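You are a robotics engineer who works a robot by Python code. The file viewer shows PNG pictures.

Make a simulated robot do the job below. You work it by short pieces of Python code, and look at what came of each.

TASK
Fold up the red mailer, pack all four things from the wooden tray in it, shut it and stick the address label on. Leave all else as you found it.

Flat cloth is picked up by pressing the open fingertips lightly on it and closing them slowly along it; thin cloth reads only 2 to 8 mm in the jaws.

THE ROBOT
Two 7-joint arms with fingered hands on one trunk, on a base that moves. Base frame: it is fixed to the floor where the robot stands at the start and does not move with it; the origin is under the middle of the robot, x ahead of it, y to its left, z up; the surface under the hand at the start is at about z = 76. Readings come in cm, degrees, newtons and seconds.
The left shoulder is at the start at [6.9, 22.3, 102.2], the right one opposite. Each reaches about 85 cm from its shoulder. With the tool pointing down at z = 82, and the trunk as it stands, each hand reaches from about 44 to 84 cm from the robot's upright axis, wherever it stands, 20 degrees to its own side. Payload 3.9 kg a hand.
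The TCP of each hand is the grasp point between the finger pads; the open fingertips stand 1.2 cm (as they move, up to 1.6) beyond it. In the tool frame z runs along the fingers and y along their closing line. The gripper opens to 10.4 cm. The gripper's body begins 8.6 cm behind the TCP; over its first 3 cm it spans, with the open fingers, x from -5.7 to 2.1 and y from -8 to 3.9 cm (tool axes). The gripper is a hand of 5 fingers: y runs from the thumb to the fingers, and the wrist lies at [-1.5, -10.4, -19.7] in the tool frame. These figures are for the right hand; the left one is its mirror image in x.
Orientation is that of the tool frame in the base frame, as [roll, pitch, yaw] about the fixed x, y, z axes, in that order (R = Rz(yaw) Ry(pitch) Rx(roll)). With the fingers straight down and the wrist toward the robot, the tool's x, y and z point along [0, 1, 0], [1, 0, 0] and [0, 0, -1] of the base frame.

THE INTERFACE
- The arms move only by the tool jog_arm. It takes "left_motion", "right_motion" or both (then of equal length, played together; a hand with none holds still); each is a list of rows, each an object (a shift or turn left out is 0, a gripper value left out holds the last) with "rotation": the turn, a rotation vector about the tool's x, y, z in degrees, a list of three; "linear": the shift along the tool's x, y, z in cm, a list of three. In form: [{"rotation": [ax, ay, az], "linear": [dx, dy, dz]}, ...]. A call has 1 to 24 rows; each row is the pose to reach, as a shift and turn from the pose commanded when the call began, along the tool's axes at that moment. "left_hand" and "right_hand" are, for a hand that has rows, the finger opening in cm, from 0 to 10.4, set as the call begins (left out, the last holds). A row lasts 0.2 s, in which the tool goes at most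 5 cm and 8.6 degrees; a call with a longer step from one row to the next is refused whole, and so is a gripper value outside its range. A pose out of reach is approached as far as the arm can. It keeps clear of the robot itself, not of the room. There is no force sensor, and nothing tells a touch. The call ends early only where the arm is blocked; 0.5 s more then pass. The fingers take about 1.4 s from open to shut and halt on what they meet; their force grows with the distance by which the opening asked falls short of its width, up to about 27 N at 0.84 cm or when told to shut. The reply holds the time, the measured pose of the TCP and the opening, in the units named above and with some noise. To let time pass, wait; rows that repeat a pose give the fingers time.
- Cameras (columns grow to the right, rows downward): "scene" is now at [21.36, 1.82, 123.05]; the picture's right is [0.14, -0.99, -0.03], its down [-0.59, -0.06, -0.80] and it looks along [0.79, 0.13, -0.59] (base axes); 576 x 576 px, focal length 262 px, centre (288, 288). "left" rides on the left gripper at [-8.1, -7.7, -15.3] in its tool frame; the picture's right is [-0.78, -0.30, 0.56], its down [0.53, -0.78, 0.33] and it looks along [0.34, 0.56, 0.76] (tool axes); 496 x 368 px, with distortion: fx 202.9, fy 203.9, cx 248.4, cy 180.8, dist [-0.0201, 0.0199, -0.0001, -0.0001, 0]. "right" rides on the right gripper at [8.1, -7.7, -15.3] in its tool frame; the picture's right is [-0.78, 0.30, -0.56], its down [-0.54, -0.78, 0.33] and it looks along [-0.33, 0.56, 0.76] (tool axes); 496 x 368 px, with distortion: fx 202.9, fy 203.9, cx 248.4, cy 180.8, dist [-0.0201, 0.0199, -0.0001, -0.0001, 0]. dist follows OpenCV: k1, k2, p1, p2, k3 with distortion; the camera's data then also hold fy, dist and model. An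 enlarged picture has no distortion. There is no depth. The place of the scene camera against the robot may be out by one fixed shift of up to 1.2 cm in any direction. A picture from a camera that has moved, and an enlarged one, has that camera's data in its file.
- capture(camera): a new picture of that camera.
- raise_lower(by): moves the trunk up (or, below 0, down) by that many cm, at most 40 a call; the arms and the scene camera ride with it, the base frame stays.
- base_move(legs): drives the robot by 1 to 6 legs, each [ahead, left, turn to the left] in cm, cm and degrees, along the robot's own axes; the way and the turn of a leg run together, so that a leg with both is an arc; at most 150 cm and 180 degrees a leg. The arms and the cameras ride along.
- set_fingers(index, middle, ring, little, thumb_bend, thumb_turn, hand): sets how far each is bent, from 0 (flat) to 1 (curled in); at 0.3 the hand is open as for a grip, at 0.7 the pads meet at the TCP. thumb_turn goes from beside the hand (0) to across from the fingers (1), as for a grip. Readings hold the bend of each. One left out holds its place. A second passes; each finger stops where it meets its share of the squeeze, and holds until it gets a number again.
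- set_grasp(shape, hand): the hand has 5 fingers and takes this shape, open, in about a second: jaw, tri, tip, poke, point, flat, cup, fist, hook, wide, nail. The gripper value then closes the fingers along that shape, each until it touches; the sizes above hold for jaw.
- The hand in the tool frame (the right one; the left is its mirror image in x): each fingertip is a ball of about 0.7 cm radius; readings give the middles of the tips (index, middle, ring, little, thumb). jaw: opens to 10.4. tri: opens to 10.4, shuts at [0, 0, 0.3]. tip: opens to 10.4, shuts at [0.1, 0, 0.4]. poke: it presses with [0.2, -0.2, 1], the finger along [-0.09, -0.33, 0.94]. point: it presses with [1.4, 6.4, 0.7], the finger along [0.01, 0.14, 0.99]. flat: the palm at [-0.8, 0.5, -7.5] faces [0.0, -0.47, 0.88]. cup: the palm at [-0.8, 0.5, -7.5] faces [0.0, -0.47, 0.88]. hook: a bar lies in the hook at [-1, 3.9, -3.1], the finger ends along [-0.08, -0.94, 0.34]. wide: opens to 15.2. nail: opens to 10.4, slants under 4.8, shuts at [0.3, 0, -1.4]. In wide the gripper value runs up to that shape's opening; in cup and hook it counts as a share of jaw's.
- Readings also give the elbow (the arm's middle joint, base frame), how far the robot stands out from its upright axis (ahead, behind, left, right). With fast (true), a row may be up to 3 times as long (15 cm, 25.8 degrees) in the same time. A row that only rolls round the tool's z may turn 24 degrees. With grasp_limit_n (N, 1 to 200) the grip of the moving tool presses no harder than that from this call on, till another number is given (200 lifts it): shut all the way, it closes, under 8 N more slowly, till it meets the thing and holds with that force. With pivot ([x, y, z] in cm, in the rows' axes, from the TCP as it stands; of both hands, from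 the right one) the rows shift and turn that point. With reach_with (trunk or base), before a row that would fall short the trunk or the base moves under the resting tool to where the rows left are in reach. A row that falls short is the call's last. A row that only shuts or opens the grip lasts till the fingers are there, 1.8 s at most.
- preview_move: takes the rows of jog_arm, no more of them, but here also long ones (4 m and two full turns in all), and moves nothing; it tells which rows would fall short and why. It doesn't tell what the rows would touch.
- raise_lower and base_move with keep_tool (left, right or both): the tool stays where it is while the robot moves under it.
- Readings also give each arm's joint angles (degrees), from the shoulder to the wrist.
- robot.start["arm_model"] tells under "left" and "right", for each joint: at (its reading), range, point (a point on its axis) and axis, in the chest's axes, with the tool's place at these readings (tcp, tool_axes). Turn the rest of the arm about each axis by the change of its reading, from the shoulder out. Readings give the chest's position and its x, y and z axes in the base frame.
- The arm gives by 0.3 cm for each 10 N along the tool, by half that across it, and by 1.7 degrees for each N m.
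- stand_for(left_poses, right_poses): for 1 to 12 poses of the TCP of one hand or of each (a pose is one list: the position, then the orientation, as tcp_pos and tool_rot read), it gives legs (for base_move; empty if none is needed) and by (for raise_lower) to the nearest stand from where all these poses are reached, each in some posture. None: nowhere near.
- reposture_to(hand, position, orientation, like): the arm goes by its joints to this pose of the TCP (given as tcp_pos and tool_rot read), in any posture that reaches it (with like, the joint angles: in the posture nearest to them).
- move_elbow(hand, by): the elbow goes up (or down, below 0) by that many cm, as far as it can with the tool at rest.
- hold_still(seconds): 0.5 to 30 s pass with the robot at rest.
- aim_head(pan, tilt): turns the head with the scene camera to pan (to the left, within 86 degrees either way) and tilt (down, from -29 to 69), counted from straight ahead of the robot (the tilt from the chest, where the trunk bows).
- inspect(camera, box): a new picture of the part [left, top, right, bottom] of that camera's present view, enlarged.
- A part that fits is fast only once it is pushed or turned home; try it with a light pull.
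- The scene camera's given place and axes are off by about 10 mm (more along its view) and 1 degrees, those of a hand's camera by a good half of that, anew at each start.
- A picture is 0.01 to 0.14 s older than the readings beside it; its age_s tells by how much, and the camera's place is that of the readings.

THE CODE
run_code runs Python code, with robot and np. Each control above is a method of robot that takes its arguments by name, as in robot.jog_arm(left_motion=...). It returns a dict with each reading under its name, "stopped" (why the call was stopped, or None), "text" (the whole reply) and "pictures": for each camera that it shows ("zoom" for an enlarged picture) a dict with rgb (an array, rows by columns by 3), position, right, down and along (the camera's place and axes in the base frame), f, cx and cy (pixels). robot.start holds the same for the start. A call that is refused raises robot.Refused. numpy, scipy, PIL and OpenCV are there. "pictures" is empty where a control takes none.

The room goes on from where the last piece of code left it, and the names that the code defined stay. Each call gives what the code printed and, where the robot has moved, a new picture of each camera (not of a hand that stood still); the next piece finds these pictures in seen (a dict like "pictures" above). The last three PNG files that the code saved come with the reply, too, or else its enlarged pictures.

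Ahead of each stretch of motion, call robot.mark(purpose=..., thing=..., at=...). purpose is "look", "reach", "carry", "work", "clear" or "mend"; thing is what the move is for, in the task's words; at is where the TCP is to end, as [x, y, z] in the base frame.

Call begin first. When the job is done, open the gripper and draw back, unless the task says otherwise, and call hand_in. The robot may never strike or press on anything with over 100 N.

Request:
begin()

```text
The code runs in /workdir/runs/start0.
time_s: 0.0
left_tcp_pos: [50.72, 31.28, 96.5]
left_tool_rot: [-179.9, 0.1, 90.1]
left_width: 10.38
left_shape: jaw
left_bend: [0.3, 0.3, 0.3, 0.3, 0.3, 0.97]
left_fingertips: [[-0.62, 5.78, 0.27], [1.16, 5.96, 0.34], [2.81, 5.97, 0.01], [4.32, 5.69, -1.9], [0.0, -5.93, 0.22]]
left_joint angles: [70.8, 46.6, -15.6, 114.4, 55.9, -115.2, 31.2]
left_elbow: [27.5, 45.52, 91.74]
right_tcp_pos: [53.29, -11.03, 103.85]
right_tool_rot: [-180.0, 0.0, 90.0]
right_width: 10.36
right_shape: jaw
right_bend: [0.3, 0.3, 0.3, 0.3, 0.3, 0.97]
right_fingertips: [[0.66, 5.79, 0.31], [-1.1, 5.89, 0.35], [-2.76, 5.86, 0.01], [-4.28, 5.69, -1.92], [0.02, -5.91, 0.2]]
right_joint angles: [110.4, 30.0, -59.9, 102.2, -112.0, 108.4, -118.0]
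right_elbow: [35.91, -37.17, 107.7]
trunk travel left (down, up): [-15.0, 24.1]
robot x, y, heading: [-0.1, 0.11, -0.0]
stands out: [60.8, 43.2, 53.8, 44.6]
chest position: [3.26, 0.08, 103.02]
chest axes: [[0.9781, -0.0002, -0.2081], [0.0, 1.0, -0.0008], [0.2081, 0.0008, 0.9781]]
head pan, tilt: [8.4, 24.5]
at 0 s; pictures: scene, right, left
```

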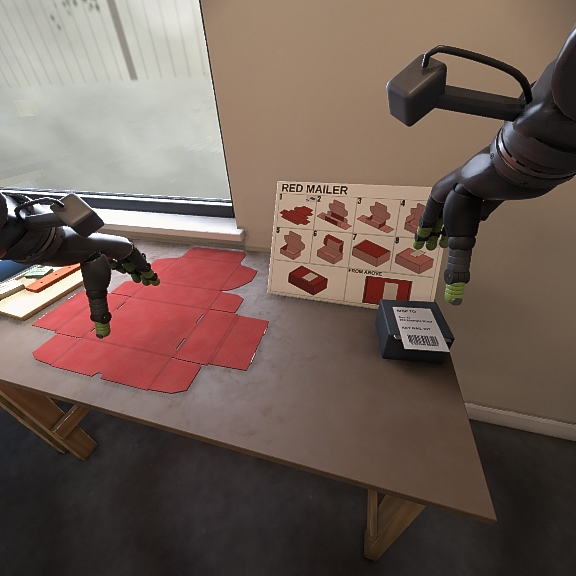

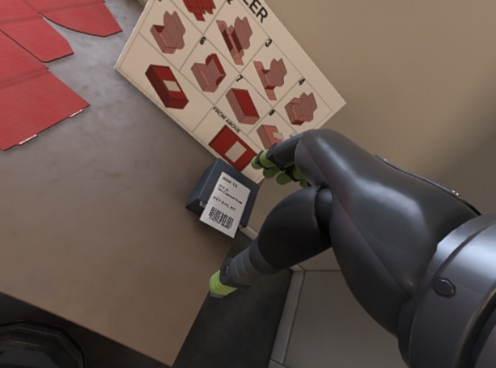

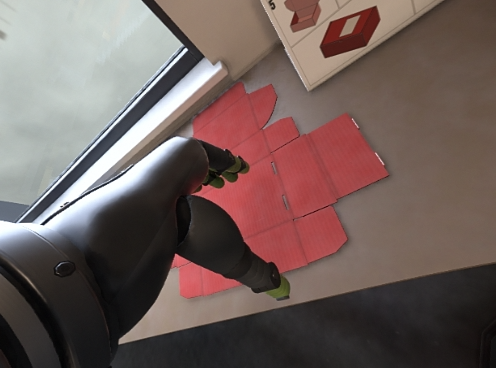

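```python
from PIL import Image
import json
print(robot.start.keys())
print(robot.start['arm_model'])
def save(p,name):
    Image.fromarray(p['rgb']).save(name)
r=robot.inspect(camera='scene',box=[265,170,440,320]); print(r['text']); 
z=r['pictures']['zoom']; print(z['rgb'].shape,{k:v for k,v in z.items() if k!='rgb'}); save(z,'card.png')
r=robot.inspect(camera='scene',box=[20,220,280,410]); save(r['pictures']['zoom'],'blank.png')
r=robot.inspect(camera='right',box=[110,0,350,190]); save(r['pictures']['zoom'],'card2.png')
```

```text
dict_keys(['stopped', 'text', 'time_s', 'left_tcp_pos', 'left_tool_rot', 'left_width', 'left_shape', 'left_bend', 'left_fingertips', 'left_joint angles', 'left_elbow', 'right_tcp_pos', 'right_tool_rot', 'right_width', 'right_shape', 'right_bend', 'right_fingertips', 'right_joint angles', 'right_elbow', 'trunk travel left (down, up)', 'robot x, y, heading', 'stands out', 'chest position', 'chest axes', 'head pan, tilt', 'pictures', 'arm_model'])
{'left': {'at': [70.82, 46.58, -15.61, 114.38, 55.89, -115.18, 31.2], 'range': [[-66.0, 170.0], [-23.0, 147.0], [-147.0, 147.0], [2.0, 144.0], [-164.0, 164.0], [-115.0, 115.0], [-172.0, 172.0]], 'point': [[3.74, 15.27, 0.04], [3.74, 22.22, 0.04], [10.12, 29.36, -2.16], [26.02, 45.66, -5.59], [29.41, 42.29, 3.06], [33.24, 32.65, 20.81], [37.4, 32.65, 17.21]], 'axis': [[0.0002, -1.0, -0.0008], [0.3262, -0.0007, 0.9453], [-0.6496, -0.7266, 0.2236], [0.5737, -0.6615, -0.4831], [-0.1863, 0.4689, -0.8634], [-0.3388, -0.8555, -0.3916], [-0.7553, -0.0008, 0.6553]], 'slides': [False, False, False, False, False, False, False], 'tcp': [47.58, 31.16, 3.7], 'tool_axes': [[-0.0008, 1.0, 0.0004], [0.9779, 0.0007, 0.2089], [0.2089, 0.0006, -0.9779]]}, 'right': {'at': [110.36, 29.98, -59.88, 102.17, -112.04, 108.41,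 -118.0], 'range': [[-66.0, 170.0], [-23.0, 147.0], [-147.0, 147.0], [2.0, 144.0], [-164.0, 164.0], [-115.0, 115.0], [-172.0, 172.0]], 'point': [[3.74, -15.44, 0.01], [3.74, -22.39, 0.01], [11.72, -27.3, 2.98], [30.79, -37.26, 11.18], [32.98, -29.82, 17.3], [34.07, -12.6, 28.48], [38.22, -12.6, 24.88]], 'axis': [[0.0002, -1.0, -0.0008], [0.3502, 0.0008, -0.9367], [0.8114, -0.4998, 0.3029], [-0.5377, -0.4353, 0.7221], [0.0529, 0.8373, 0.5441], [-0.5782, 0.4699, -0.667], [0.7558, 0.0006, -0.6548]], 'slides': [False, False, False, False, False, False, False], 'tcp': [48.41, -11.09, 11.39], 'tool_axes': [[-0.0002, 1.0, 0.0008], [0.9778, 0.0, 0.2095], [0.2095, 0.0008, -0.9778]]}}
3.29 times; it has an f, cx and cy of its own
(576, 576, 3) {'position': array([ 21.36,   1.82, 123.05]), 'right': array([ 0.1437, -0.9892, -0.0298]), 'down': array([-0.5904, -0.0615, -0.8048]), 'along': array([ 0.7942,  0.1332, -0.5929]), 'f': 864.0, 'cx': 75.7, 'cy': 429.5, 'age_s': 0.033}
at 0 s; pictures: card.png, blank.png, card2.png
```

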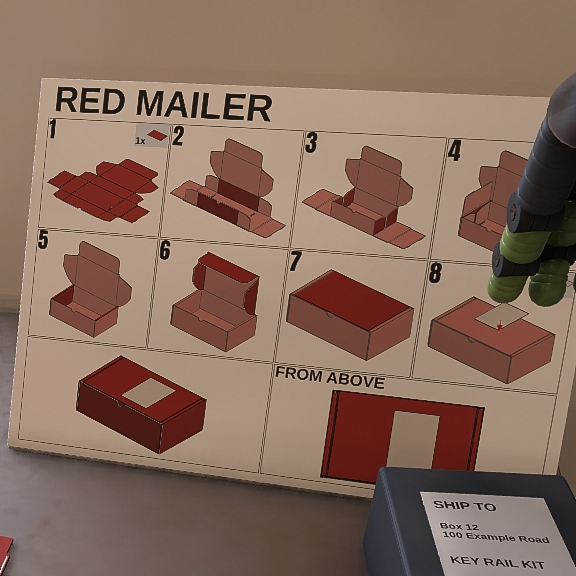

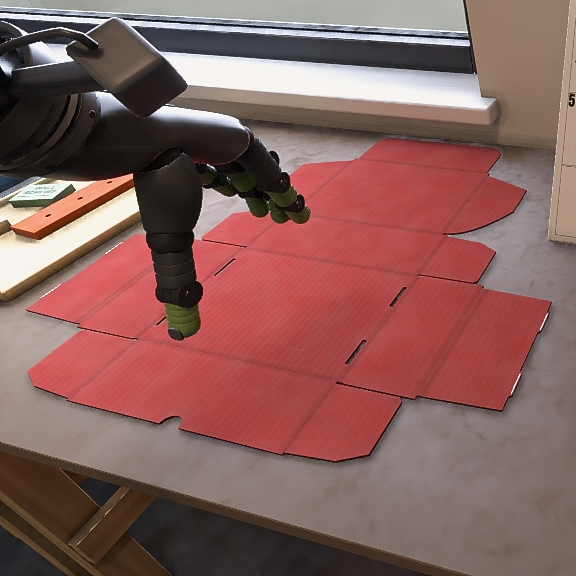

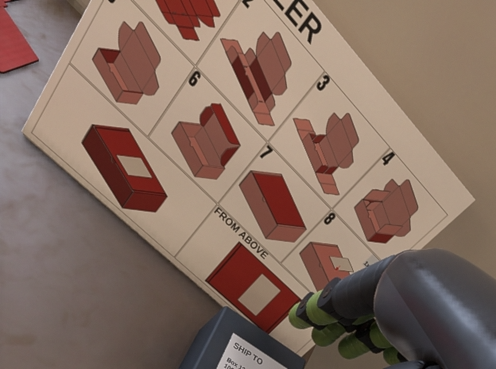

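```python
r=robot.inspect(camera='scene',box=[310,190,400,280]); save(r['pictures']['zoom'],'c1.png')
r=robot.inspect(camera='scene',box=[270,215,360,305]); save(r['pictures']['zoom'],'c2.png')
r=robot.inspect(camera='right',box=[200,20,330,130]); save(r['pictures']['zoom'],'c3.png')
```

```text
at 0 s; pictures: c1.png, c2.png, c3.png
```

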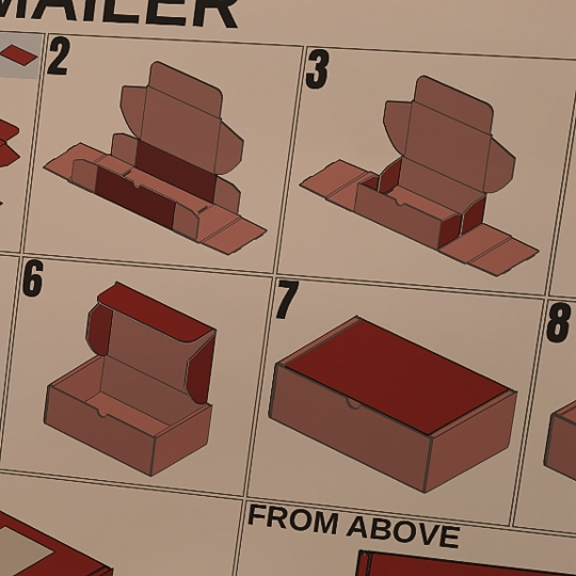

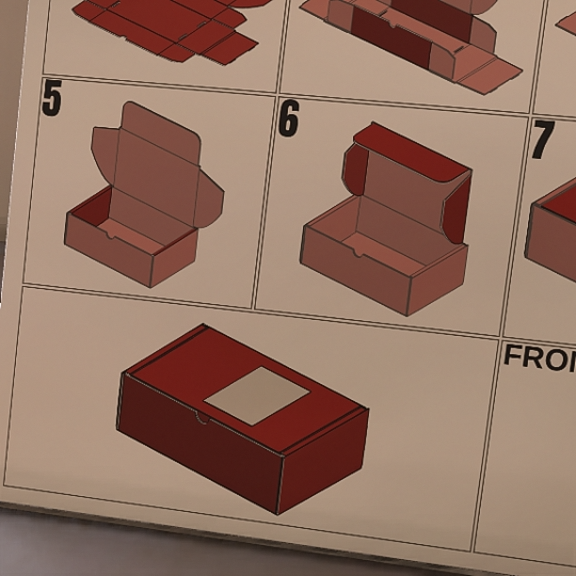

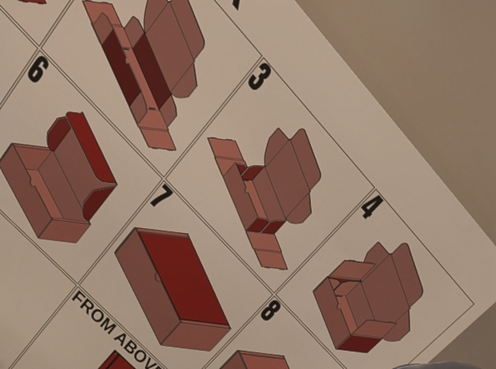

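```python
robot.mark(purpose='look',thing='red mailer and wooden tray',at=[50.7,31.3,96.5])
r=robot.aim_head(pan=48,tilt=32); print(r['text'])
```

```text
time_s: 1.5
left_tcp_pos: [50.74, 31.24, 96.46]
left_tool_rot: [-179.8, 0.1, 90.1]
left_width: 10.38
left_shape: jaw
left_bend: [0.3, 0.3, 0.3, 0.3, 0.3, 0.97]
left_fingertips: [[-0.62, 5.78, 0.27], [1.16, 5.96, 0.34], [2.81, 5.97, 0.01], [4.32, 5.69, -1.9], [0.0, -5.93, 0.22]]
left_joint angles: [70.8, 46.5, -15.7, 114.3, 55.9, -115.2, 31.2]
left_elbow: [27.5, 45.52, 91.74]
right_tcp_pos: [53.32, -11.06, 103.84]
right_tool_rot: [-180.0, 0.1, 90.0]
right_width: 10.36
right_shape: jaw
right_bend: [0.3, 0.3, 0.3, 0.3, 0.3, 0.97]
right_fingertips: [[0.66, 5.79, 0.31], [-1.1, 5.89, 0.35], [-2.76, 5.86, 0.01], [-4.28, 5.69, -1.92], [0.02, -5.91, 0.2]]
right_joint angles: [110.4, 30.0, -59.9, 102.1, -112.0, 108.4, -118.1]
right_elbow: [35.91, -37.17, 107.7]
trunk travel left (down, up): [-15.0, 24.1]
robot x, y, heading: [-0.1, 0.11, -0.0]
stands out: [60.8, 43.2, 53.8, 44.6]
chest position: [3.26, 0.09, 103.02]
chest axes: [[0.9781, -0.0002, -0.2081], [0.0, 1.0, -0.0008], [0.2081, 0.0008, 0.9781]]
head pan, tilt: [48.1, 32.0]
at 1 s; pictures: scene
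```

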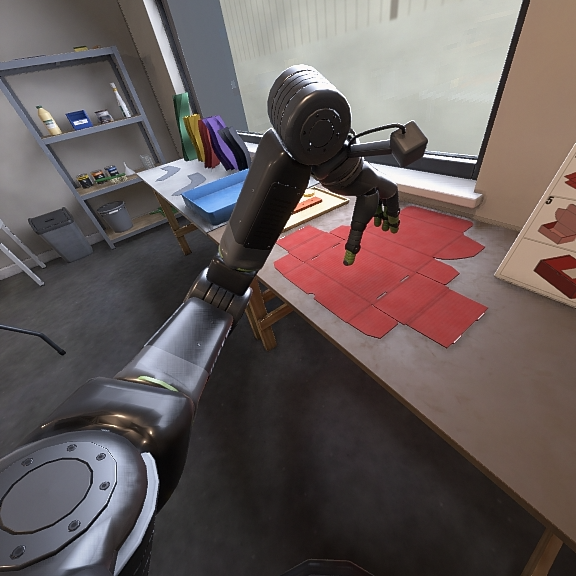

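```python
import cv2
from scipy.spatial.transform import Rotation as Rot
def cam(p): return {k:(np.array(v) if isinstance(v,(list,tuple)) else v) for k,v in p.items()}
def proj(p,P):
    P=np.asarray(P,float); d=P-p['position']
    x=d@p['right']; y=d@p['down']; z=d@p['along']
    a=x/z; b=y/z
    dist=p.get('dist',None)
    if dist is not None:
        k1,k2,p1,p2,k3=dist; r2=a*a+b*b; s=1+k1*r2+k2*r2**2+k3*r2**3
        a,b=a*s+2*p1*a*b+p2*(r2+2*a*a), b*s+p1*(r2+2*b*b)+2*p2*a*b
    return np.stack([p['cx']+p['f']*a,p['cy']+p.get('fy',p['f'])*b],-1),z
def ray(p,u,v):
    a=(u-p['cx'])/p['f']; b=(v-p['cy'])/p.get('fy',p['f'])
    dist=p.get('dist',None)
    if dist is not None:
        a,b=cv2.undistortPoints(np.array([[[a,b]]],float),np.eye(3),np.array(dist,float))[0,0]
    d=a*np.array(p['right'])+b*np.array(p['down'])+np.array(p['along'])
    return np.array(p['position']),d/np.linalg.norm(d)
def onz(p,u,v,z=76):
    o,d=ray(p,u,v); return o+d*(z-o[2])/d[2]
def tri(*obs):
    A=np.zeros((3,3)); b=np.zeros(3); rs=[]
    for p,u,v in obs:
        o,d=ray(p,u,v); M=np.eye(3)-np.outer(d,d); A+=M; b+=M@o; rs.append((o,d))
    X=np.linalg.solve(A,b)
    return X,[round(float(np.linalg.norm(np.cross(X-o,d))),2) for o,d in rs]
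def topview(p,xr,yr,z=76,s=10,grid=5,name=None):
    xs=np.arange(xr[1],xr[0],-1/s); ys=np.arange(yr[1],yr[0],-1/s)
    Y,X=np.meshgrid(ys,xs); P=np.stack([X,Y,np.full_like(X,z)],-1)
    uv,zz=proj(p,P); uv[zz<=0]=-10
    im=cv2.remap(p['rgb'],uv[...,0].astype('f4'),uv[...,1].astype('f4'),cv2.INTER_CUBIC)
    if grid:
        for x in np.arange(np.ceil(xr[0]/grid)*grid,xr[1],grid):
            v=int((xr[1]-x)*s); im[v,::4]=(255,255,0); cv2.putText(im,'%g'%x,(0,v-2),0,0.35,(255,255,255),1)
        for y in np.arange(np.ceil(yr[0]/grid)*grid,yr[1],grid):
            u=min(int((yr[1]-y)*s),im.shape[1]-1); im[::4,u]=(255,255,0); cv2.putText(im,'%g'%y,(u+1,10),0,0.35,(255,255,255),1)
    if name: Image.fromarray(im).save(name)
    return im
S0=robot.start['pictures']; S1=seen['scene']
print({k:v for k,v in S0['left'].items() if k!='rgb'})
topview(S0['scene'],(30,105),(-30,80),s=8,name='t0.png')
topview(S1,(30,105),(-10,100),s=8,name='t1.png')
topview(S0['left'],(30,105),(-10,80),s=8,name='t2.png')
```

```text
{'position': array([ 43.04,  23.2 , 111.62]), 'right': array([-0.2951, -0.7769, -0.5562]), 'down': array([-0.7784,  0.5331, -0.3316]), 'along': array([ 0.5541,  0.3352, -0.762 ]), 'f': 202.9, 'cx': 248.4, 'cy': 180.8, 'fy': 203.9, 'dist': array([-0.0201,  0.0199, -0.0001, -0.0001,  0.    ]), 'model': 'radial', 'age_s': 0.034}
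Traceback (most recent call last):
  File "code4", line 43, in <module>
    topview(S0['scene'],(30,105),(-30,80),s=8,name='t0.png')
    ~~~~~~~^^^^^^^^^^^^^^^^^^^^^^^^^^^^^^^^^^^^^^^^^^^^^^^^^
  File "code4", line 36, in topview
    v=int((xr[1]-x)*s); im[v,::4]=(255,255,0); cv2.putText(im,'%g'%x,(0,v-2),0,0.35,(255,255,255),1)
                        ~~^^^^^^^
IndexError: index 600 is out of bounds for axis 0 with size 600
at 1 s; pictures: none, as the robot has not moved
```

```python
def topview(p,xr,yr,z=76,s=10,grid=5,name=None):
    xs=np.arange(xr[1],xr[0],-1/s); ys=np.arange(yr[1],yr[0],-1/s)
    Y,X=np.meshgrid(ys,xs); P=np.stack([X,Y,np.full_like(X,z)],-1)
    uv,zz=proj(p,P); uv[zz<=0]=-10
    im=cv2.remap(p['rgb'],uv[...,0].astype('f4'),uv[...,1].astype('f4'),cv2.INTER_CUBIC)
    if grid:
        for x in np.arange(np.ceil(xr[0]/grid)*grid,xr[1],grid):
            v=min(int((xr[1]-x)*s),im.shape[0]-1); im[v,::4]=(255,255,0); cv2.putText(im,'%g'%x,(0,v-2),0,0.35,(255,255,255),1)
        for y in np.arange(np.ceil(yr[0]/grid)*grid,yr[1],grid):
            u=min(int((yr[1]-y)*s),im.shape[1]-1); im[::4,u]=(255,255,0); cv2.putText(im,'%g'%y,(u+1,10),0,0.35,(255,255,255),1)
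    if name: Image.fromarray(im).save(name)
    return im
topview(S0['scene'],(30,105),(-30,80),s=8,name='t0.png')
topview(S1,(30,105),(-10,100),s=8,name='t1.png')
topview(S0['left'],(30,105),(-10,80),s=8,name='t2.png');
```

```text
at 1 s; pictures: t0.png, t1.png, t2.png
```

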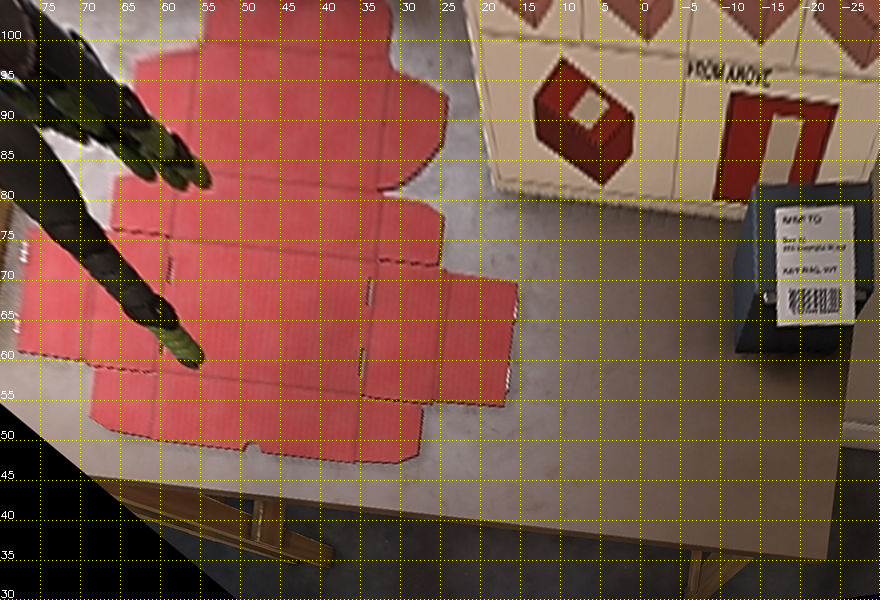

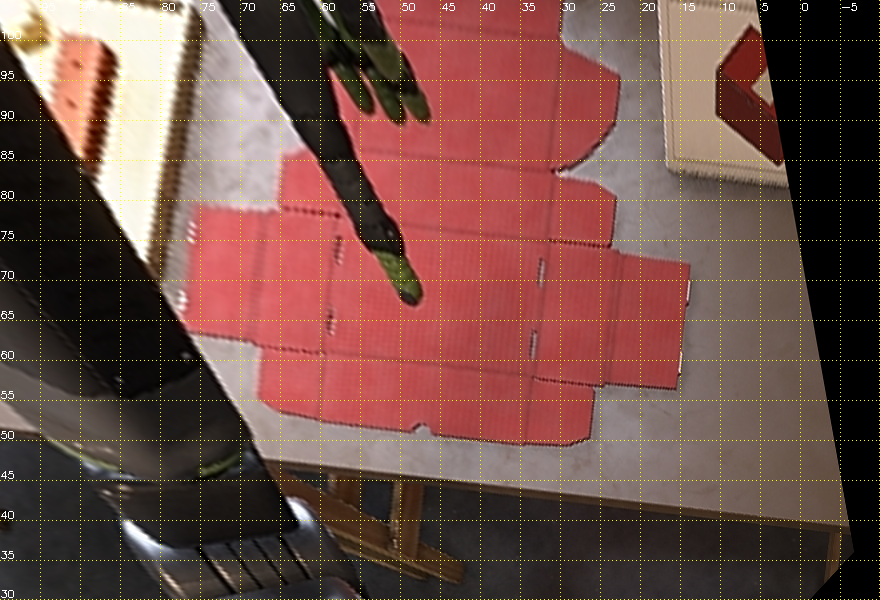

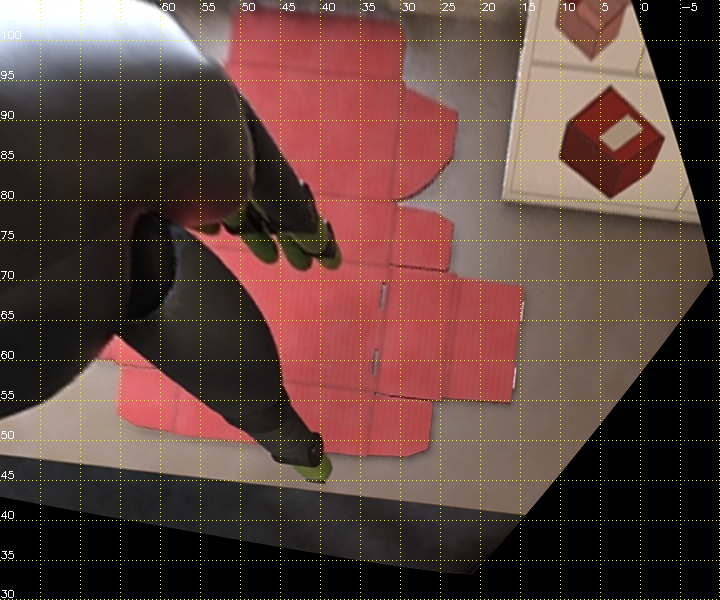

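```python
import pickle
def zoom(c,box,name=None):
    r=robot.inspect(camera=c,box=[int(b) for b in box]); p=r['pictures']['zoom']
    if name: save(p,name)
    return p
Z1a=zoom('scene',[340,260,436,356],'z1.png')
Z1b=zoom('scene',[400,260,496,356],'z2.png')
Z1c=zoom('scene',[400,195,496,291],'z3.png')
```

```text
at 1 s; pictures: z1.png, z2.png, z3.png
```

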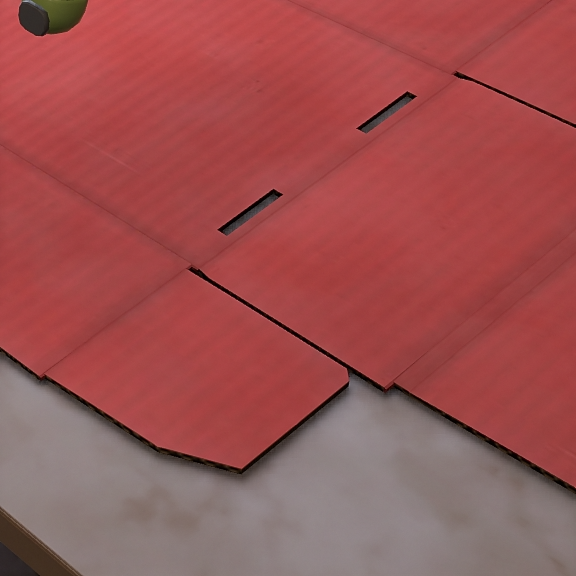

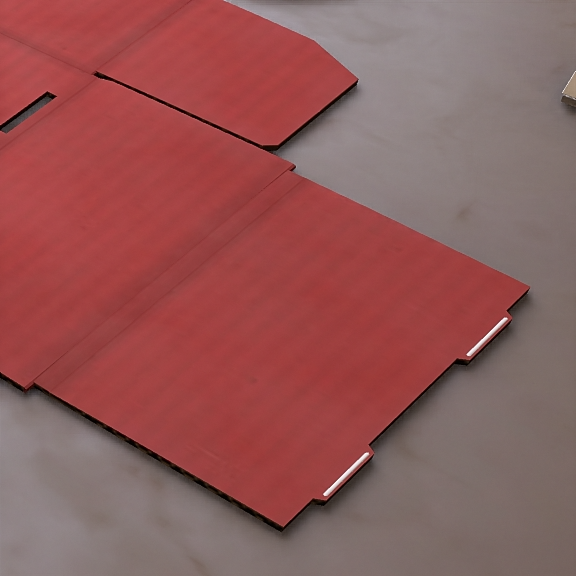

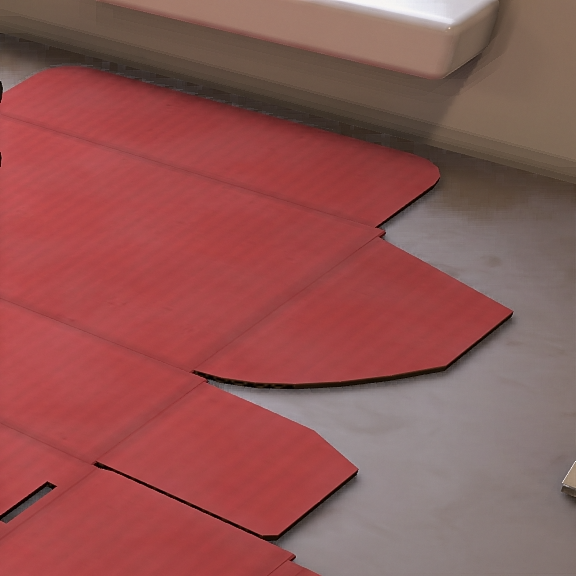

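```python
Z1d=zoom('scene',[265,175,361,271],'z1.png')
ZL=zoom('left',[260,90,420,280],'z2.png')
ZR=zoom('right',[170,145,280,245],'z3.png')
```

```text
at 1 s; pictures: z1.png, z2.png, z3.png
```

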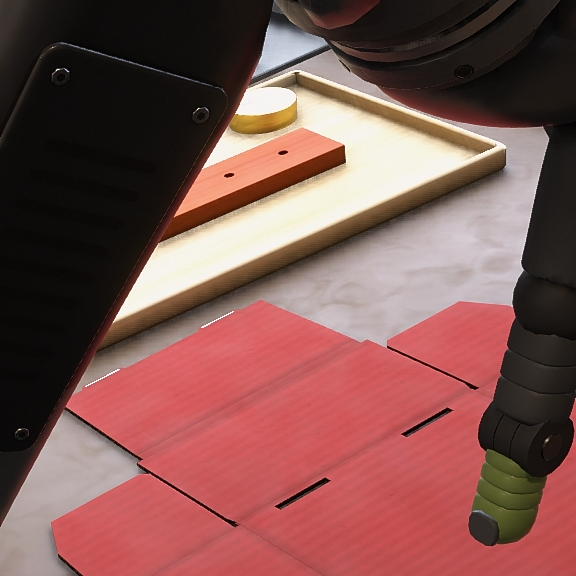

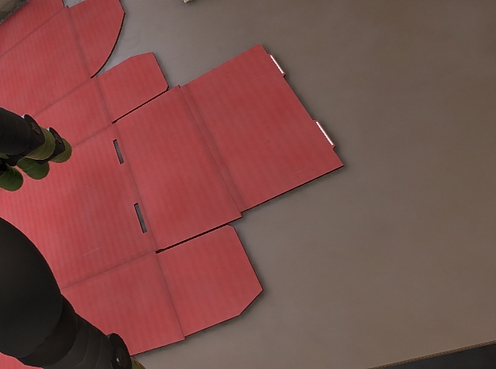

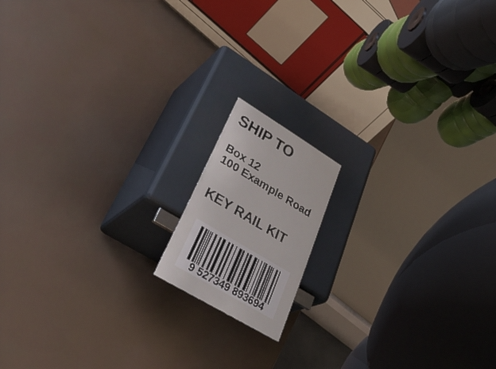

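```python
Z1e=zoom('scene',[330,190,420,280],'z1.png')
zoom('left',[240,240,320,310],'z2.png')
zoom('left',[185,135,265,200],'z3.png');
```

```text
at 1 s; pictures: z1.png, z2.png, z3.png
```

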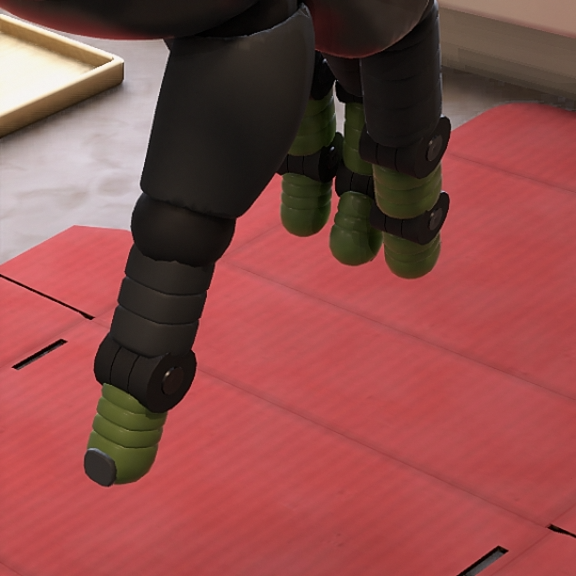

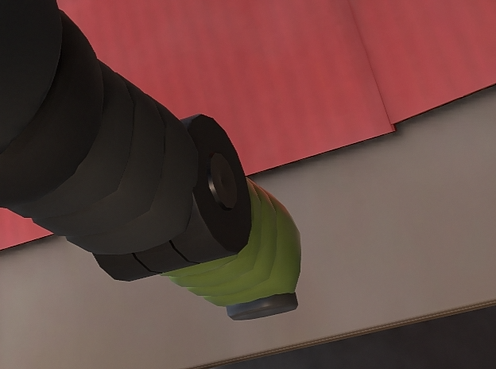

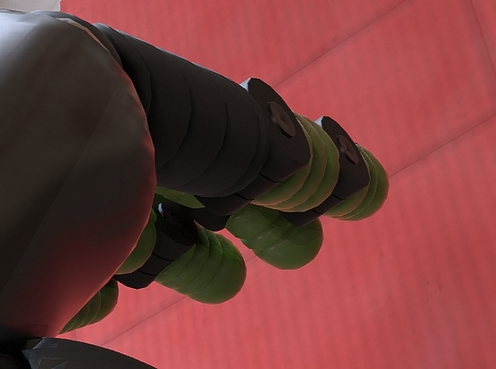

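```python
print('trestle foot',onz(S1,268,346,0),onz(S0['scene'],85,460,0),'right trestle',onz(S0['scene'],368,562,0))
for h in (10,20,30): print('base edge',h,onz(S1,330,560,h),onz(S0['right'],40,322,h),onz(S0['right'],82,350,h))
AM=robot.start['arm_model']
def R_of(rpy): return Rot.from_euler('xyz',rpy,degrees=True).as_matrix()
def rpy_of(R): return Rot.from_matrix(R).as_euler('xyz',degrees=True)
def rv(ax,a):
    ax=np.asarray(ax,float); return Rot.from_rotvec(ax/np.linalg.norm(ax)*np.radians(a)).as_matrix()
def _rod(k,a):
    K=np.array([[0,-k[2],k[1]],[k[2],0,-k[0]],[-k[1],k[0],0]]); return np.eye(3)+np.sin(a)*K+(1-np.cos(a))*K@K
class Arm:
    def __init__(s,h):
        m=AM[h]; s.at=np.array(m['at']); s.rng=np.array(m['range']); s.pt=np.array(m['point']); s.ax=np.array(m['axis']); s.ax/=np.linalg.norm(s.ax,axis=1)[:,None]
        s.tcp=np.array(m['tcp']); s.Rt=np.array(m['tool_axes']).T
    def fk(s,q,full=False):
        R=np.eye(3); t=np.zeros(3); P=[];A=[]
        for i in range(7):
            P.append(R@s.pt[i]+t); A.append(R@s.ax[i])
            Ri=_rod(s.ax[i],np.radians(q[i]-s.at[i])); ti=s.pt[i]-Ri@s.pt[i]
            t=R@ti+t; R=R@Ri
        p=R@s.tcp+t; Rr=R@s.Rt
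        return (p,Rr,np.array(P),np.array(A)) if full else (p,Rr)
    def ik(s,p,R,q0,it=80,marg=2):
        q=np.array(q0,float)
        lo=s.rng[:,0]+marg; hi=s.rng[:,1]-marg
        for _ in range(it):
            pc,Rc,P,A=s.fk(q,True)
            e=np.r_[p-pc,20*Rot.from_matrix(R@Rc.T).as_rotvec()]
            if np.linalg.norm(e)<0.02: break
            J=np.vstack([np.cross(A,pc-P).T,20*A.T])
            w=np.ones(7)
            for k in range(2):
                Jw=J*w; dq=w*(Jw.T@np.linalg.solve(Jw@Jw.T+1.0*np.eye(6),e))
                blocked=((q<=lo+1e-6)&(dq<0))|((q>=hi-1e-6)&(dq>0))
                if not blocked.any(): break
                w[blocked]=0
            dq=np.degrees(dq); n=np.abs(dq).max()
            if n>15: dq*=15/n
            q=np.clip(q+dq,lo,hi)
        return q,np.linalg.norm(e)
ARM={h:Arm(h) for h in ('left','right')}
st=robot.start
C=np.array(st['chest position']); CA=np.array(st['chest axes']).T
for h in ARM:
    p,R,P,A=ARM[h].fk(st[h+'_joint angles'],True); print(h,C+CA@p,st[h+'_tcp_pos'],rpy_of(CA@R)); print((C+P@CA.T).round(1))
    print('wrist in tool',R.T@(P[5]-p),R.T@(P[6]-p),R.T@A[6])
```

```text
trestle foot [ 59.21878167 100.27356222   0.        ] [ 5.45810385e+01  9.80317975e+01 -1.42108547e-14] right trestle [ 4.02802620e+01 -1.80163379e+01 -1.42108547e-14]
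base edge 10 [18.50845508 17.35200093 10.        ] [26.16660729  3.11467206 10.        ] [ 21.67206137 -13.48213636  10.        ]
base edge 20 [18.38226923 16.56274722 20.        ] [27.93830473  2.56377702 20.        ] [ 23.85542267 -12.51289873  20.        ]
base edge 30 [18.25608339 15.77349351 30.        ] [29.71000218  2.01288198 30.        ] [ 26.03878396 -11.54366111  30.        ]
left [50.55189685 31.24539262 96.7025231 ] [50.72, 31.28, 96.5] [ 1.79974083e+02 -4.92129674e-03  9.00462941e+01]
[[  6.9  15.3 102.3]
 [  6.9  22.3 102.3]
 [ 12.7  29.4  98.8]
 [ 27.5  45.7  92.1]
 [ 32.7  42.4  99.9]
 [ 40.1  32.7 116.4]
 [ 43.4  32.7 112. ]]
wrist in tool [  1.508316 -10.447764 -19.726601] [  1.503548  -7.13174  -15.337137] [ 6.63634238e-05 -6.01747305e-01 -7.98641723e-01]
right [ 52.96250279 -11.01188749 104.11049606] [53.29, -11.03, 103.85] [1.79903754e+02 1.18191058e-02 9.00283849e+01]
[[  6.9 -15.4 102.3]
 [  6.9 -22.3 102.3]
 [ 15.3 -27.2 103.5]
 [ 35.7 -37.2 107.6]
 [ 39.1 -29.7 113.1]
 [ 42.5 -12.5 123.8]
 [ 45.8 -12.5 119.4]]
wrist in tool [ -1.49346  -10.441297 -19.71604 ] [ -1.49717   -7.137627 -15.326535] [-7.50001110e-05  6.01841531e-01  7.98605202e-01]
at 1 s; pictures: none, as the robot has not moved
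```

```python
def toolR(heading,tilt=0,roll=0):
    # heading: direction of tool y (thumb->fingers) in the horizontal plane; tilt>0 raises the finger side; roll about that heading axis
    R0=np.array([[0,1,0],[1,0,0],[0,0,-1]],float).T
    return rv([0,0,1],heading)@rv([1,0,0],roll)@rv([0,-1,0],tilt)@R0
print(toolR(0,30).round(2))
rng_=np.random.default_rng(0)
def ik_all(h,p,R,C,CA,n=14):
    out=[]
    a=ARM[h]
    for i in range(n):
        q0=a.at if i==0 else rng_.uniform(a.rng[:,0],a.rng[:,1])
        q,e=a.ik(CA.T@(p-C),CA.T@R,q0)
        if e<0.1:
            m=np.minimum(q-a.rng[:,0],a.rng[:,1]-q).min()
            el=C+CA@a.fk(q,True)[2][3]
            out.append((m,q,el))
    return out
poses={'front scoop':((-16.5,-4,0.7),(10,40)),'front over':((-4,-4,7),(10,20)),'back ear':((12,-21,.7),(60,40)),'wing front':((-8,-20,.7),(0,40)),'pinch side':((0,-17,5),(90,0)),'hold':((0,-10,0.7),(75,0)),'lid':((12,-14,22),(60,40))}
for dz in (0,12,22):
  for D in (52,58,64):
    s=''
    for k,(t,(hd,ti)) in poses.items():
        R=toolR(hd,ti); p=np.array([D+t[0],t[1],76+t[2]])-R@np.array([0,-6,.2])
        o=[x for x in ik_all('right',p,R,C+[0,0,dz],CA,8) if x[2][2]>84 or x[2][0]<D-30]
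        s+=' %s:%s'%(k,int(max(x[0] for x in o)) if o else '-')
    print(dz,D,s)
```

```text
[[ 0.    0.87  0.5 ]
 [ 1.    0.    0.  ]
 [ 0.    0.5  -0.87]]
0 52  front scoop:- front over:21 back ear:38 wing front:2 pinch side:26 hold:26 lid:29
0 58  front scoop:7 front over:34 back ear:44 wing front:13 pinch side:26 hold:50 lid:52
0 64  front scoop:16 front over:42 back ear:- wing front:2 pinch side:44 hold:39 lid:8
12 52  front scoop:16 front over:27 back ear:39 wing front:18 pinch side:- hold:2 lid:53
12 58  front scoop:22 front over:3 back ear:9 wing front:27 pinch side:28 hold:36 lid:53
12 64  front scoop:30 front over:47 back ear:- wing front:28 pinch side:41 hold:25 lid:18
22 52  front scoop:9 front over:38 back ear:16 wing front:37 pinch side:2 hold:36 lid:53
22 58  front scoop:32 front over:35 back ear:- wing front:34 pinch side:46 hold:33 lid:50
22 64  front scoop:39 front over:34 back ear:- wing front:25 pinch side:- hold:- lid:-
at 1 s; pictures: none, as the robot has not moved
```

```python
LOG=[]
def upd(r,show=True):
    global ST
    ST=r
    if show:
        print('t',r['time_s'],'stopped',r['stopped'])
        for h in ('left','right'):
            if h+'_tcp_pos' in r: print(h,r[h+'_tcp_pos'],r[h+'_tool_rot'],'w',r[h+'_width'],'q',r[h+'_joint angles'],'el',r[h+'_elbow'])
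    return r
robot.mark(purpose='reach',thing='red mailer',at=[64,75,104])
r=upd(robot.base_move(legs=[[7.4,50.4,-6.3]]),False); print(r['stopped'],r['robot x, y, heading'])
r=upd(robot.raise_lower(by=8),False)
r=upd(robot.aim_head(pan=0,tilt=38),False); print(r['text'])
```

```text
None [10.2, 49.21, -6.3]
time_s: 8.1
left_tcp_pos: [63.96, 74.93, 104.42]
left_tool_rot: [-180.0, -0.2, 83.8]
left_width: 10.38
left_shape: jaw
left_bend: [0.3, 0.3, 0.3, 0.3, 0.3, 0.97]
left_fingertips: [[-0.62, 5.78, 0.27], [1.16, 5.96, 0.34], [2.81, 5.97, 0.01], [4.32, 5.69, -1.9], [0.0, -5.93, 0.22]]
left_joint angles: [65.9, 45.4, -19.9, 108.5, 52.9, -110.4, 28.7]
left_elbow: [39.94, 91.44, 101.1]
right_tcp_pos: [61.66, 32.74, 111.93]
right_tool_rot: [180.0, -0.2, 83.6]
right_width: 10.36
right_shape: jaw
right_bend: [0.3, 0.3, 0.3, 0.3, 0.3, 0.97]
right_fingertips: [[0.66, 5.79, 0.31], [-1.1, 5.89, 0.35], [-2.76, 5.86, 0.01], [-4.28, 5.69, -1.92], [0.02, -5.91, 0.2]]
right_joint angles: [109.4, 31.2, -70.8, 96.4, -108.9, 98.4, -119.5]
right_elbow: [37.23, 8.14, 118.75]
trunk travel left (down, up): [-23.0, 16.1]
robot x, y, heading: [10.2, 49.22, -6.3]
stands out: [60.8, 40.2, 53.2, 44.9]
chest position: [9.94, 49.52, 111.36]
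chest axes: [[0.9892, -0.1101, -0.0963], [0.1105, 0.9939, -0.0008], [0.0958, -0.0099, 0.9954]]
head pan, tilt: [0.1, 38.1]
at 8 s; pictures: scene, right, left
```

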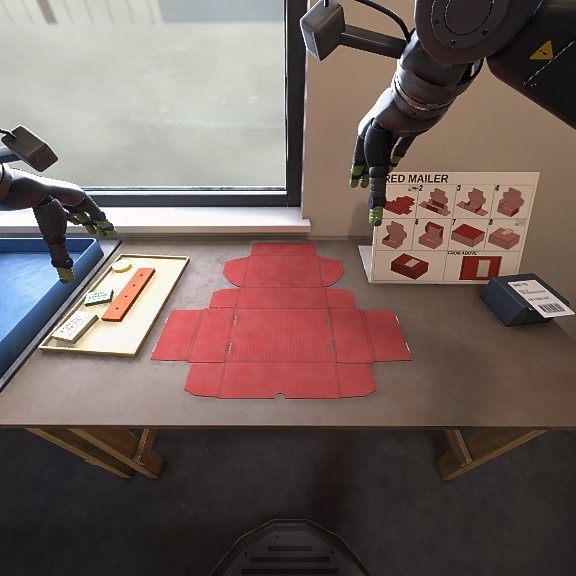

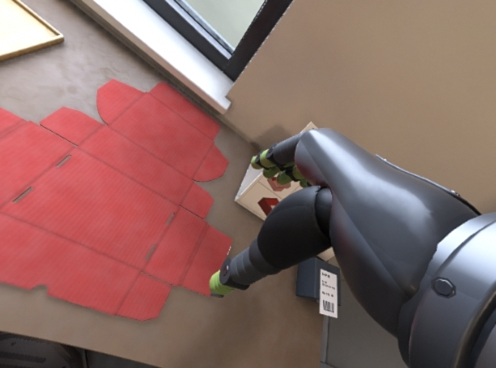

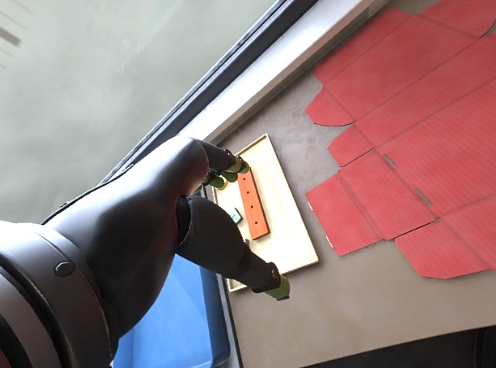

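```python
def mosaic(c,box,k=4):
    W,H=(576,576) if c=='scene' else (496,368)
    tw,th=int(W/k),int(H/k)
    tiles=[]
    nx=max(1,int(np.ceil((box[2]-box[0])/(tw*0.88)))); ny=max(1,int(np.ceil((box[3]-box[1])/(th*0.88))))
    for x in np.linspace(box[0],max(box[0],box[2]-tw),nx):
        for y in np.linspace(box[1],max(box[1],box[3]-th),ny):
            x0=min(int(x),W-tw); y0=min(int(y),H-th)
            tiles.append(zoom(c,[x0,y0,x0+tw,y0+th]))
    f=tiles[0]['f']
    lo=np.array([[-t['cx']*f/t['f'],-t['cy']*f/t['f']] for t in tiles]); hi=np.array([[(t['rgb'].shape[1]-t['cx'])*f/t['f'],(t['rgb'].shape[0]-t['cy'])*f/t['f']] for t in tiles])
    l=lo.min(0); sz=np.ceil(hi.max(0)-l).astype(int)
    out=np.zeros((sz[1],sz[0],3),np.uint8)
    for t in tiles:
        s=f/t['f']; M=np.array([[s,0,-t['cx']*s-l[0]],[0,s,-t['cy']*s-l[1]]])
        w=cv2.warpAffine(t['rgb'],M,tuple(int(a) for a in sz),flags=cv2.INTER_CUBIC,borderMode=cv2.BORDER_REPLICATE); m=cv2.warpAffine(np.ones(t['rgb'].shape[:2],np.uint8),M,tuple(int(a) for a in sz),flags=cv2.INTER_NEAREST)>0
        out[m]=w[m]
    p={k_:np.mean([t[k_] for t in tiles],0) for k_ in ('position','right','down','along')}
    p.update(rgb=out,f=f,cx=-l[0],cy=-l[1],cam=c)
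    return p
M2s=mosaic('scene',[30,225,576,420]); M2r=mosaic('right',[0,70,250,330],3); M2l=mosaic('left',[210,0,496,300],3)
ST2=ST
print(M2s['rgb'].shape,M2r['rgb'].shape,M2l['rgb'].shape,M2s['position'],M2s['along'])
topview(M2s,(42,110),(8,82),s=14,name='t0.png');topview(M2r,(42,110),(8,82),s=14,name='t1.png');topview(M2l,(42,110),(8,82),s=14,name='t2.png');
```

```text
(780, 2184, 3) (790, 751, 3) (901, 851, 3) [ 24.57  47.82 130.84] [ 0.7196 -0.0797 -0.6898]
at 8 s; pictures: t0.png, t1.png, t2.png
```

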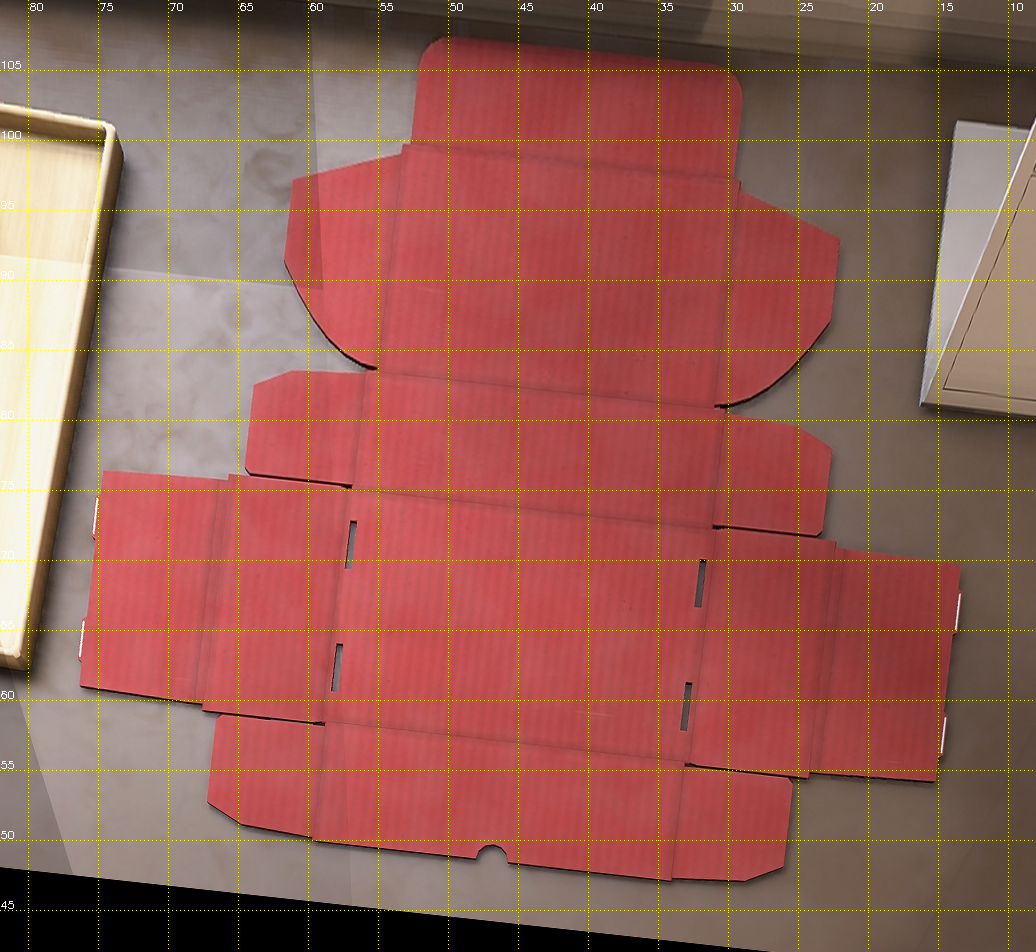

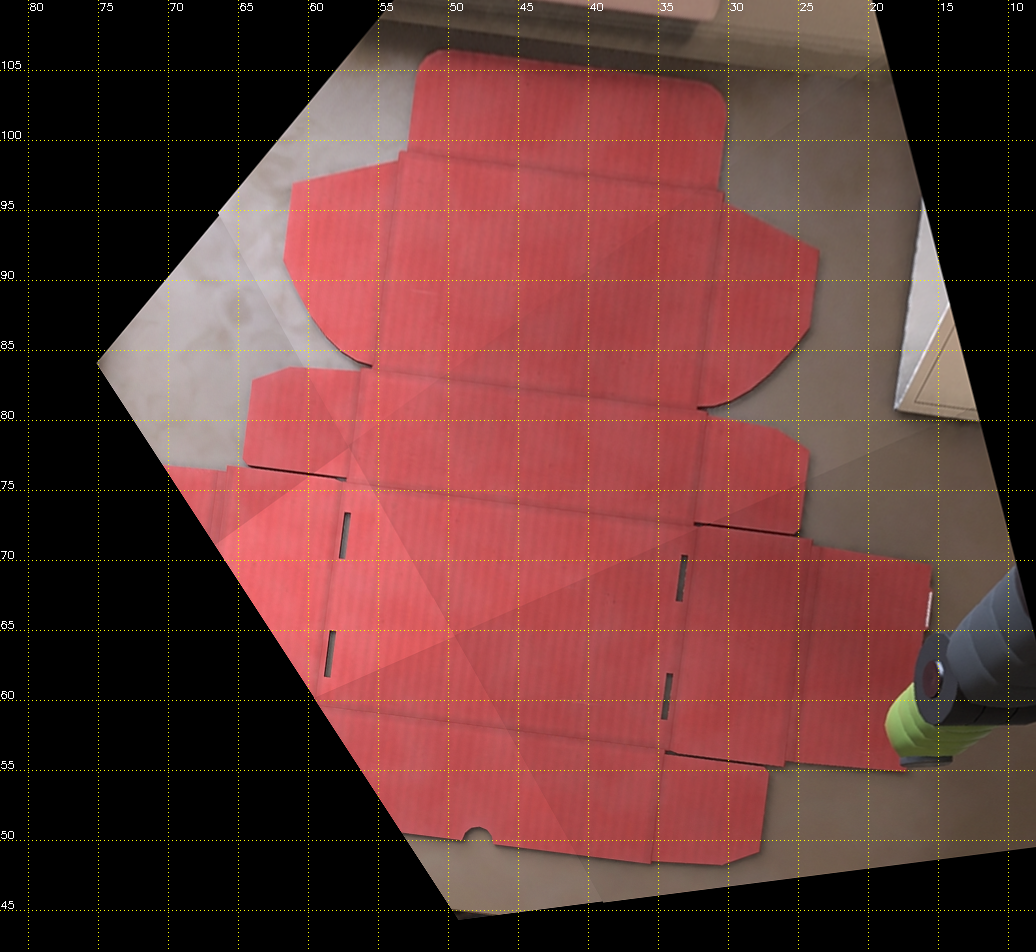

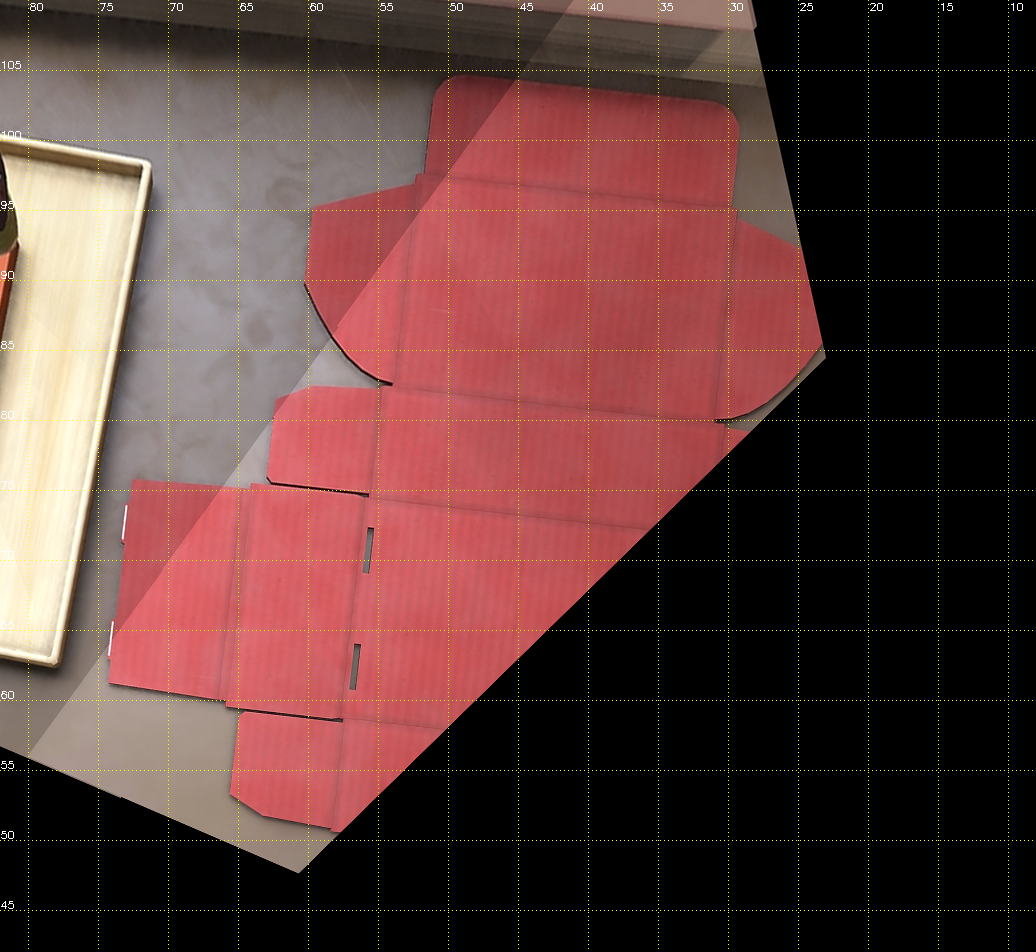

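```python
from scipy.optimize import least_squares
def tv2w(u,v,xr=(42,110),yr=(8,82),s=14): return np.array([xr[1]-v/s,yr[1]-u/s,76.])
LM={'lfL_far':[(293,180),(293,184),(312,208)],'lfR_far':[(840,240),(820,251),None],'beL':[(254,385),(252,380),(275,399)],'beR':[(832,448),(809,450),None],
'iwL_far':[(104,471),None,(133,480)],'iwL_near':[(81,686),None,(109,683)],'feL':[(208,802),None,(230,795)],'feR':[(784,866),(760,852),None],
'sLf':[(351,545),(345,535),(368.5,550)],'sLn':[(337,668),(330,654),(355.5,667)],'sRf':[(700,583),(682,578),None],'sRn':[(686,706),(667,696),None],
'iwR_far':[(961,566),(932,566),None],'iwR_near':[(935,781),None,None],'notch':[(492,850),(478,832),None],'lidL':[(403,145),(399,151),(416,174)],'lidR':[(741,182),(724,193),(737,210)]}
for p,c in ((S0['scene'],'scene'),(S0['left'],'left'),(S0['right'],'right'),(S1,'scene'),(Z1a,'scene'),(Z1b,'scene'),(Z1c,'scene'),(Z1d,'scene'),(Z1e,'scene'),(ZL,'left'),(ZR,'right')): p['cam']=c
for p in (S0['scene'],S1,Z1a,Z1b,Z1c,Z1d,Z1e): p['hd']=0
M2s['hd']=-6.3
def patch(p,c,half=2.5,s=20):
    g=np.arange(-half,half+1e-6,1/s); X,Y=np.meshgrid(g,g,indexing='ij')
    P=np.stack([c[0]+X,c[1]+Y,np.full_like(X,c[2])],-1); uv,zz=proj(p,P)
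    im=cv2.remap(p['rgb'],uv[...,0].astype('f4'),uv[...,1].astype('f4'),cv2.INTER_LINEAR).astype('f4')
    red=np.clip((im[...,0]-im[...,1]),0,None); red=np.clip(red/max(1,np.percentile(red,85))/0.75,0,1)
    return red.astype('f4'),(im.sum(-1)>0).mean()
def match(pa,ca,pb,cb,half=2.0,search=1.0,s=20):
    A,_=patch(pa,ca,half,s); B,cov=patch(pb,cb,half+search,s)
    res=cv2.matchTemplate(B,A,cv2.TM_CCOEFF_NORMED); i,j=np.unravel_index(res.argmax(),res.shape)
    return cb+np.array([i/s-search,j/s-search,0]),res.max(),cov
OBS=[]
for k,v in LM.items():
    ca=tv2w(*v[0]); OBS.append((k,M2s,proj(M2s,ca)[0],1.0))
    for p,uv in zip((M2r,M2l),v[1:]):
        if uv is None: continue
        cb,sc,cov=match(M2s,ca,p,tv2w(*uv),1.6,0.6); 
        if sc<0.85: cb=tv2w(*uv)
        OBS.append((k,p,proj(p,cb)[0],1.0))
    for p,off,nm in ((ZL,(0,0.3),'ZL'),(Z1a,(2.3,0.3),'1a'),(Z1b,(2.5,0.3),'1b'),(Z1c,(2.6,0.6),'1c'),(Z1d,(3,0.8),'1d'),(S0['scene'],(0,1.8),'S0')):
        cb,sc,cov=match(M2s,ca,p,ca+[off[0],off[1],0],1.6,1.8)
        if sc>0.88 and cov>0.8: OBS.append((k,p,proj(p,cb)[0],0.5 if nm=='S0' else 1.0)); print(k,nm,(cb-ca).round(2),round(sc,2))
FT_s=zoom('scene',[335,145,431,241],'z1.png'); FT_s2=zoom('scene',[35,200,131,296],'z2.png')
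FT_r=zoom('right',[185,250,268,312]); FT_l=zoom('left',[235,250,318,312]);FT_r2=zoom('right',[235,130,318,192]); FT_l2=zoom('left',[185,135,268,197])
Image.fromarray(np.vstack([np.hstack([FT_r['rgb'][:366,:490],FT_l['rgb'][:366,:490]]),np.hstack([FT_r2['rgb'][:366,:490],FT_l2['rgb'][:366,:490]])])).save('z3.png')
```

```text
lfL_far S0 [0.45 2.2  0.  ] 0.93
lfR_far 1c [2.6  0.35 0.  ] 0.99
lfR_far S0 [0.2  2.05 0.  ] 0.95
beL 1d [2.8 0.6 0. ] 1.0
beL S0 [0.35 2.   0.  ] 0.94
beR ZL [-1.05  0.7   0.  ] 1.0
beR 1b [2.45 0.3  0.  ] 1.0
beR 1c [2.45 0.3  0.  ] 1.0
beR S0 [0.1  1.95 0.  ] 0.96
iwL_far 1d [2.8  0.75 0.  ] 1.0
iwL_far S0 [0.3 2.1 0. ] 0.94
iwL_near 1d [2.6 0.6 0. ] 0.91
iwL_near S0 [0.15 1.8  0.  ] 0.95
feL 1d [2.5 0.5 0. ] 1.0
feL S0 [0.2  1.75 0.  ] 0.97
feR ZL [0.75 0.45 0.  ] 1.0
feR 1a [2.25 0.2  0.  ] 0.99
feR S0 [0.   1.75 0.  ] 0.97
sLf 1d [2.75 0.45 0.  ] 0.99
sLn 1d [2.5  0.45 0.  ] 0.99
sRf ZL [-0.4   0.15  0.  ] 0.98
sRf 1a [2.4 0.3 0. ] 1.0
sRn ZL [0.1 0.1 0. ] 0.98
sRn 1a [2.45 0.25 0.  ] 0.99
iwR_far ZL [-0.45  1.2   0.  ] 1.0
iwR_far S0 [0.15 1.95 0.  ] 0.96
iwR_near ZL [0.4  1.05 0.  ] 1.0
iwR_near 1b [2.25 0.25 0.  ] 0.99
iwR_near S0 [0.   1.85 0.  ] 0.96
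notch S0 [0.05 1.6  0.  ] 0.96
lidL S0 [0.35 2.05 0.  ] 0.94
lidR 1c [2.65 0.35 0.  ] 0.99
lidR S0 [0.2  1.85 0.  ] 0.96
at 8 s; pictures: z1.png, z2.png, z3.png
```

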